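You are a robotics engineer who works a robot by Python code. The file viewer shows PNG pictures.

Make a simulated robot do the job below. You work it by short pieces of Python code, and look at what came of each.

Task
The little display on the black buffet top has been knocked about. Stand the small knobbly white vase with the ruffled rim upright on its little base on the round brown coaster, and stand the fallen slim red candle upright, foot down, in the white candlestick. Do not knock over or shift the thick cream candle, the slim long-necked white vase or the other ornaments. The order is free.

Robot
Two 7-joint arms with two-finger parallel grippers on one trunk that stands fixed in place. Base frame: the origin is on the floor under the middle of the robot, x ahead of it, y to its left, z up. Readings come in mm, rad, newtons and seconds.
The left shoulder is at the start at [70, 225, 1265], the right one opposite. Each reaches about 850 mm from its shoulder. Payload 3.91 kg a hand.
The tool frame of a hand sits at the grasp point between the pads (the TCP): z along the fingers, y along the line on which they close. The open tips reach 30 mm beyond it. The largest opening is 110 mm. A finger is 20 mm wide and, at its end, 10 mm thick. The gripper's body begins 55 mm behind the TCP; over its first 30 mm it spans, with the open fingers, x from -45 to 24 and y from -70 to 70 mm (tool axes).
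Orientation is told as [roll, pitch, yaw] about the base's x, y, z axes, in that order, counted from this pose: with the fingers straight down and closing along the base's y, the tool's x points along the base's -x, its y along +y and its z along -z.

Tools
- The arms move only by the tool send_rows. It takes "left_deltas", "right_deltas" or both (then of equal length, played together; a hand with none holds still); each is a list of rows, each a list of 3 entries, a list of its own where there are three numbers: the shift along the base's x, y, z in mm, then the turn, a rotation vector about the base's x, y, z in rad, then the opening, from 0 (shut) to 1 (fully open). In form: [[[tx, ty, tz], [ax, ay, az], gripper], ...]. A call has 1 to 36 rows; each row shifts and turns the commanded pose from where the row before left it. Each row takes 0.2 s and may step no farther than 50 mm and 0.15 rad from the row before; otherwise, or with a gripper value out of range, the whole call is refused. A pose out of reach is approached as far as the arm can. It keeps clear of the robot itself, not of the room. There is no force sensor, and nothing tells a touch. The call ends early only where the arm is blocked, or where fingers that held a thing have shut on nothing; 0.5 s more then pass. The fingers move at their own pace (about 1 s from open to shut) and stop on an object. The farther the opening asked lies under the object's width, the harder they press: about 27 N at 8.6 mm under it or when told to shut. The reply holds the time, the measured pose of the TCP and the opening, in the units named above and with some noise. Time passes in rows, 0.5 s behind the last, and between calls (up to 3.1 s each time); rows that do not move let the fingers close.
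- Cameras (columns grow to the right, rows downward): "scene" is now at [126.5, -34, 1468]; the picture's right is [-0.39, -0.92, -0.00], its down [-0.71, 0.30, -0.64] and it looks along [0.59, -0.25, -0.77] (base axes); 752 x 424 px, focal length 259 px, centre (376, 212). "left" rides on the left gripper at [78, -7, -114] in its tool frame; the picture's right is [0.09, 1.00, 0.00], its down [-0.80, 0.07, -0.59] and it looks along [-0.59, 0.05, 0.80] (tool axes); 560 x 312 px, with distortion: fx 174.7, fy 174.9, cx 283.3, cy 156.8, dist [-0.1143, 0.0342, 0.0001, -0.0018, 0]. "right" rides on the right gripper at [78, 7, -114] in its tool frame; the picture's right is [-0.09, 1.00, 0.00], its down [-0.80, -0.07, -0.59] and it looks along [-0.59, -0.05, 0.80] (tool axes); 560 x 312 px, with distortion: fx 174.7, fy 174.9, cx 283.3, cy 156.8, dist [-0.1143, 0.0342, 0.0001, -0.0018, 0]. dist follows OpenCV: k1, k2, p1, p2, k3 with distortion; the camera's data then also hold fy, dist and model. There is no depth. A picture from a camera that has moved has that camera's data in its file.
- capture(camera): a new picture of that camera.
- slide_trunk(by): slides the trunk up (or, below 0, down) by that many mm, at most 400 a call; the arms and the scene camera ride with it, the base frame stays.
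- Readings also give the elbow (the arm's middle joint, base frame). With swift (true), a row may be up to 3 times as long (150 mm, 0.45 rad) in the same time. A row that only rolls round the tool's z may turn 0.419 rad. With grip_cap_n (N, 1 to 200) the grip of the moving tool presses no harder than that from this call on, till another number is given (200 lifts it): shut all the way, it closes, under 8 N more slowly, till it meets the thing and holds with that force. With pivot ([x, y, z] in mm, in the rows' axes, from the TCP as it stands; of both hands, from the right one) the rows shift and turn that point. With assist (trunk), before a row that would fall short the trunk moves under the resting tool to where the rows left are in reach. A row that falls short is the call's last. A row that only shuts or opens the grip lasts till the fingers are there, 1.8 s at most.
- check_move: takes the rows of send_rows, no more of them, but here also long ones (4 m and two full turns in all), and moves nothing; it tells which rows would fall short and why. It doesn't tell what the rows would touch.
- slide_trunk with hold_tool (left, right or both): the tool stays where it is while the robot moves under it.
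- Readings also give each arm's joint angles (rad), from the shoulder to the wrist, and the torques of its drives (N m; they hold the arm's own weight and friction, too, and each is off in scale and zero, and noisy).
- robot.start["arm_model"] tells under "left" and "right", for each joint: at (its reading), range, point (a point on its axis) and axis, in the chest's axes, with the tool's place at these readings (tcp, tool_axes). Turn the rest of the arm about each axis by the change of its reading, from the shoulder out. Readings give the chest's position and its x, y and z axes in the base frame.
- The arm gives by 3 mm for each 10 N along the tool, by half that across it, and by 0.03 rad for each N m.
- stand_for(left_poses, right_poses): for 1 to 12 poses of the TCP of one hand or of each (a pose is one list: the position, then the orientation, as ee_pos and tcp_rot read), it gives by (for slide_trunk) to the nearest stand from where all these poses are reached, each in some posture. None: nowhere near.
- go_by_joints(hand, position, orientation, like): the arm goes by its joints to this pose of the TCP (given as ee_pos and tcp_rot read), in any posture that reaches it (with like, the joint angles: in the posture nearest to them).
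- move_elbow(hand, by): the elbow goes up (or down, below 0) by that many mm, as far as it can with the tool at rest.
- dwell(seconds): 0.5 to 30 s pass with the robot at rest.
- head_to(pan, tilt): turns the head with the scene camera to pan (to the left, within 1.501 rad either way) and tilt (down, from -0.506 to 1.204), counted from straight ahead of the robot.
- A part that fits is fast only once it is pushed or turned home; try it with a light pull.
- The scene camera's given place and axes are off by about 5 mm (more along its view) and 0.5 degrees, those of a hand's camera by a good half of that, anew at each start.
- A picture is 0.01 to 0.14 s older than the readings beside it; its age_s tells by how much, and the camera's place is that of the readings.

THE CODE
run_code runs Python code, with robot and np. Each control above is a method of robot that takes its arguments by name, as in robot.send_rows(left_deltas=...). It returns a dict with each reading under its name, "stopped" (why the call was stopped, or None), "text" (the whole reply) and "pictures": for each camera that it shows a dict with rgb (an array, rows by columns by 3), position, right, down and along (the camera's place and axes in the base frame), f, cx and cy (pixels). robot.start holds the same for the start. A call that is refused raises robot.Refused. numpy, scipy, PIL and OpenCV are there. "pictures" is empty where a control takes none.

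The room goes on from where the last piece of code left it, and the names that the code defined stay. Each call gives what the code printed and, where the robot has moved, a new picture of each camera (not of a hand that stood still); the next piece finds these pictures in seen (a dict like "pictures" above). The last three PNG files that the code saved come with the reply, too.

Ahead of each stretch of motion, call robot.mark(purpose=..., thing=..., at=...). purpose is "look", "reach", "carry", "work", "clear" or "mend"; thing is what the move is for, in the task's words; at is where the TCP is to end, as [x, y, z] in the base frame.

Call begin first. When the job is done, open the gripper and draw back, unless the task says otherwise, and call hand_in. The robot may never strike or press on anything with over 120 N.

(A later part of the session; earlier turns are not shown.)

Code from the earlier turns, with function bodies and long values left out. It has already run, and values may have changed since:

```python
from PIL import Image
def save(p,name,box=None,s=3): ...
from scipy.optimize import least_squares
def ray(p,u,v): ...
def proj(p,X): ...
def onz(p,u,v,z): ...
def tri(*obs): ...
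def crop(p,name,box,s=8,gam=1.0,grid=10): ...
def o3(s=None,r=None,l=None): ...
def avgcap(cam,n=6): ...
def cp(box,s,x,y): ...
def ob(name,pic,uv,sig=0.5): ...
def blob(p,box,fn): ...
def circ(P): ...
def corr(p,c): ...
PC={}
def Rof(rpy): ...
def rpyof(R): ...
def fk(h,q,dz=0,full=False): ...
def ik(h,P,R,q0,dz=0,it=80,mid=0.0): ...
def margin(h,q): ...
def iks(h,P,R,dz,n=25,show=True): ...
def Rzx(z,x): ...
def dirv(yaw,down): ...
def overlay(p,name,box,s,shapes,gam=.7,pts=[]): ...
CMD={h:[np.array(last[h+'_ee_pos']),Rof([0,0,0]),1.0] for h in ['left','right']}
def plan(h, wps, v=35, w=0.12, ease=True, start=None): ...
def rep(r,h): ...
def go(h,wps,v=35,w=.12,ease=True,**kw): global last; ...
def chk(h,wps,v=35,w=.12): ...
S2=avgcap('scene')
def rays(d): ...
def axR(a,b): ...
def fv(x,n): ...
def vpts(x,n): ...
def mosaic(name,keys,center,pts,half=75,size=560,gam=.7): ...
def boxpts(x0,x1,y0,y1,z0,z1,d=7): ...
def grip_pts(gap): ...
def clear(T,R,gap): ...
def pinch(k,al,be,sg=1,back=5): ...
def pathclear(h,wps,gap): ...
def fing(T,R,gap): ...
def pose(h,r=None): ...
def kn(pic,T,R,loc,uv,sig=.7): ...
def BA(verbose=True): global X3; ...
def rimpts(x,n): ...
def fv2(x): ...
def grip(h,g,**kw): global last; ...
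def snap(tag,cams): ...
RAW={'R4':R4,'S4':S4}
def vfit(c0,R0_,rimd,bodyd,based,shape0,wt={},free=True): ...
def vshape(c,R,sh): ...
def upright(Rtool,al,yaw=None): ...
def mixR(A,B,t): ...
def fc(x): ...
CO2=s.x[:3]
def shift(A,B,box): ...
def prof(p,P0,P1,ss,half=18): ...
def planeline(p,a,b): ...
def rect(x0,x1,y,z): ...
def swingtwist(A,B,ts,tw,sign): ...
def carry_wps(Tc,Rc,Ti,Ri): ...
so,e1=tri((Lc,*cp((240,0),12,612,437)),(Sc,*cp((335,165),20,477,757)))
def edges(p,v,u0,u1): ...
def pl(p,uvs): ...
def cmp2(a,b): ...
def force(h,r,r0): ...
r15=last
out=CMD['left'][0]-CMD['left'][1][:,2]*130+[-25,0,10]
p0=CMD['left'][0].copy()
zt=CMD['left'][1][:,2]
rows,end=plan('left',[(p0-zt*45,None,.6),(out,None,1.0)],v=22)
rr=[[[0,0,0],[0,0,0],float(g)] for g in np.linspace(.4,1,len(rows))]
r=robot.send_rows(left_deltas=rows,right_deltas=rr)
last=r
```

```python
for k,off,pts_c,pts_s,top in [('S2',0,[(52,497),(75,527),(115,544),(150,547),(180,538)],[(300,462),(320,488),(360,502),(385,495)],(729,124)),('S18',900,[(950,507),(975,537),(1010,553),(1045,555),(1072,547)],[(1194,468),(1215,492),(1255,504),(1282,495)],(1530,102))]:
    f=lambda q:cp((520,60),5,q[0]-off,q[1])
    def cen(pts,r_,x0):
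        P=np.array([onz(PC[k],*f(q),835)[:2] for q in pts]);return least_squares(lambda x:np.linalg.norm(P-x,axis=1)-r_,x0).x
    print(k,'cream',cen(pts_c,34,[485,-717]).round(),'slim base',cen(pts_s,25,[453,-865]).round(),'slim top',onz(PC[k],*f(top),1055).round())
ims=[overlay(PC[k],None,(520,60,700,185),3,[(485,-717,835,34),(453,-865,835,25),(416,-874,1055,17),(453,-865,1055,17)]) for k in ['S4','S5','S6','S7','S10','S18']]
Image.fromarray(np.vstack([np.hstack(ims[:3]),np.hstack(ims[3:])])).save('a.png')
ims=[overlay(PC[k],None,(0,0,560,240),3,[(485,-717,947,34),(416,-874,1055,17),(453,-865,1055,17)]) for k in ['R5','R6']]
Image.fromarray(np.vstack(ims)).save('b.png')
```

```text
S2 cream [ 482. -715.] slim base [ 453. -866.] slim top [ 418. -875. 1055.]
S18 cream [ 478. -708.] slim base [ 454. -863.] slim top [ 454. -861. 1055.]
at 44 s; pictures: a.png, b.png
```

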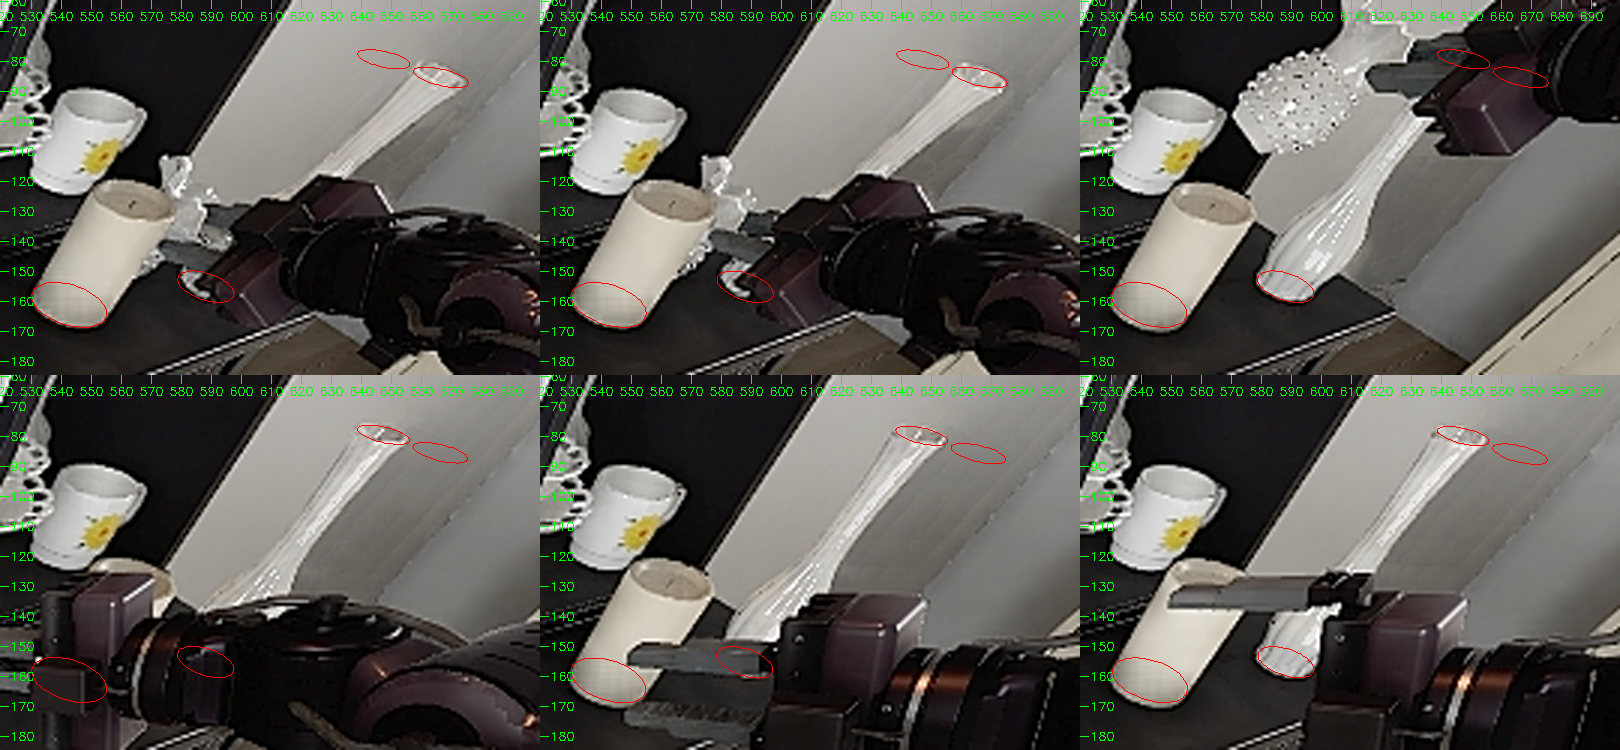

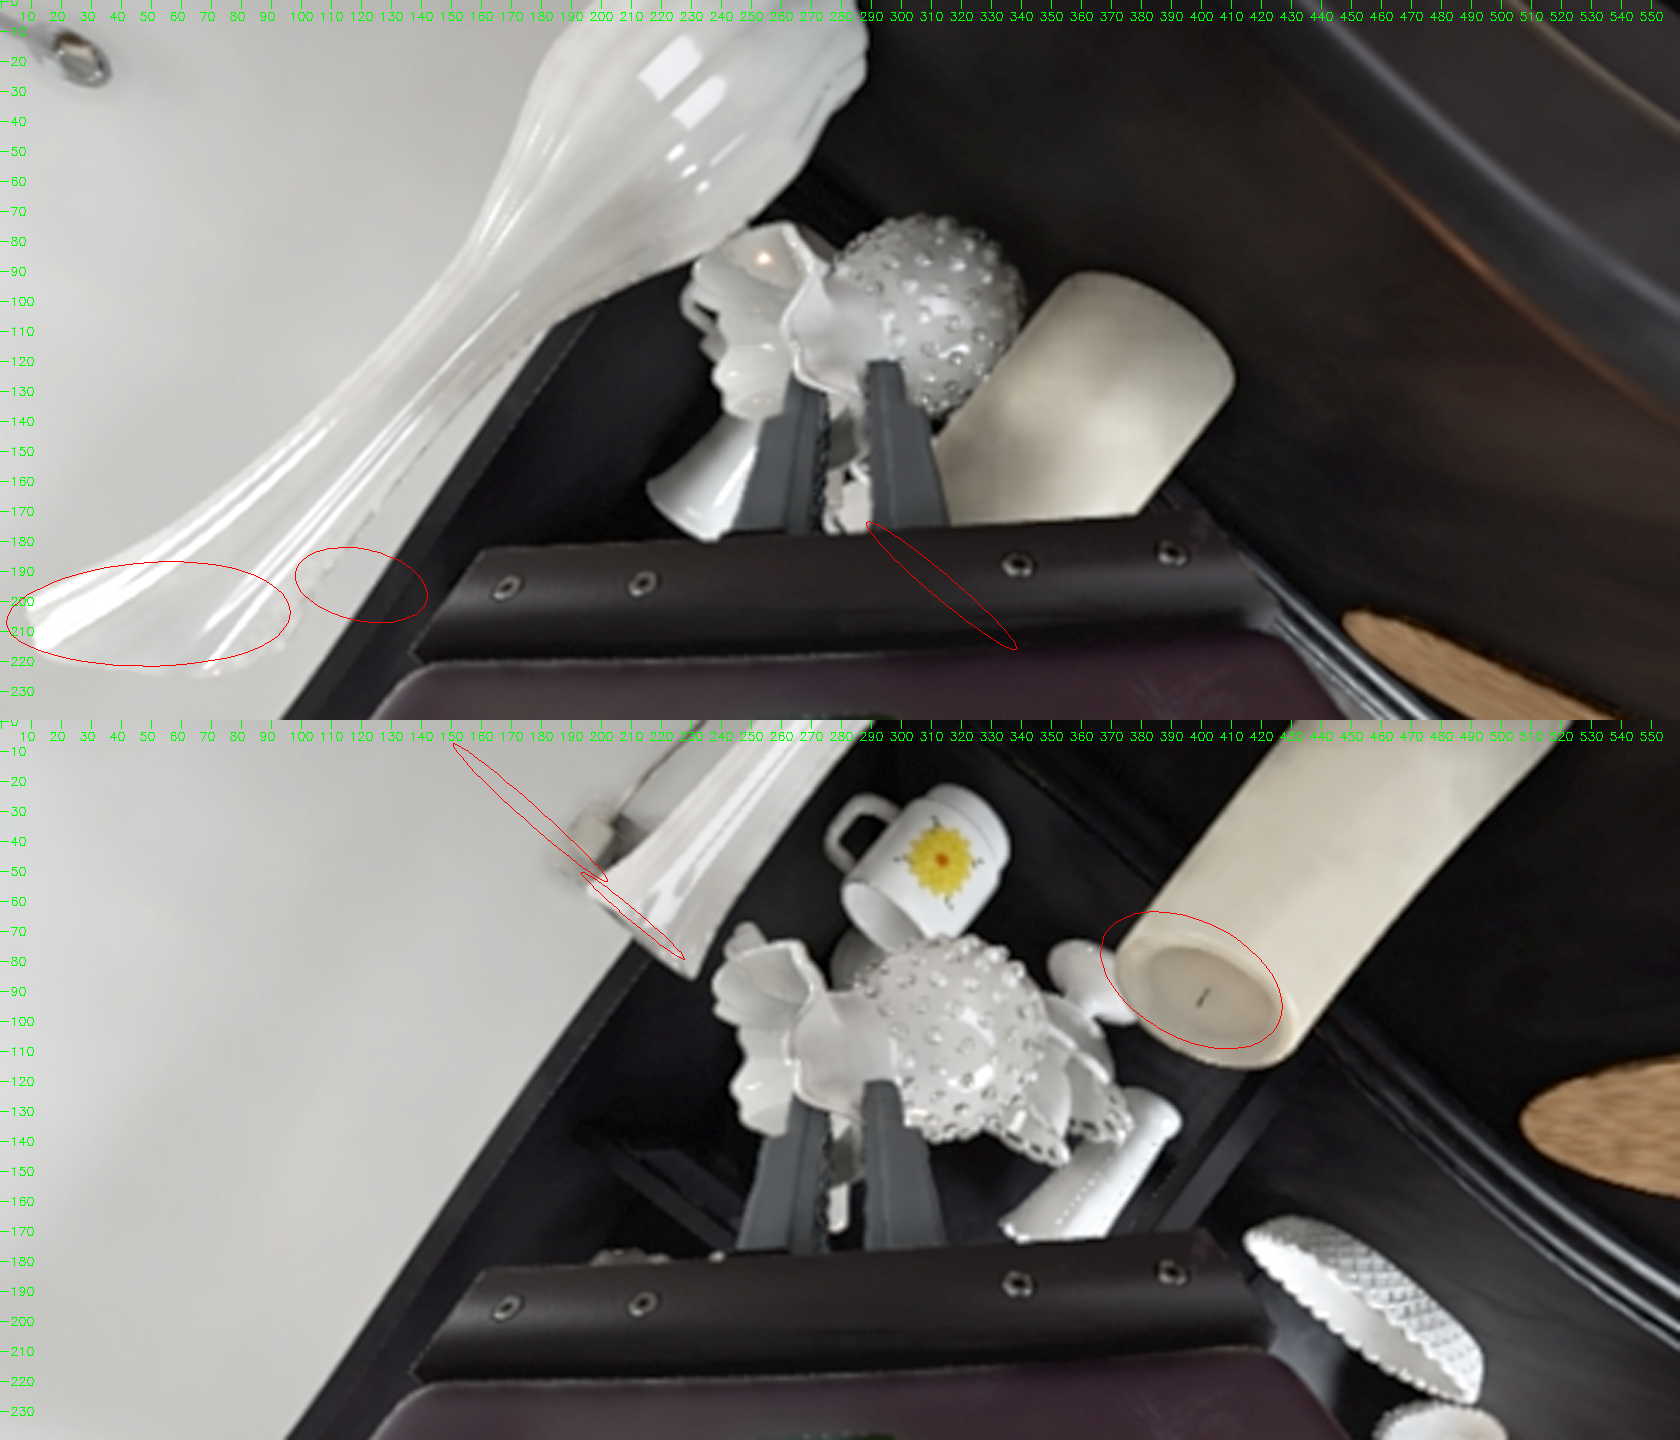

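Request:
hand_in()

```text
Handed in.
```

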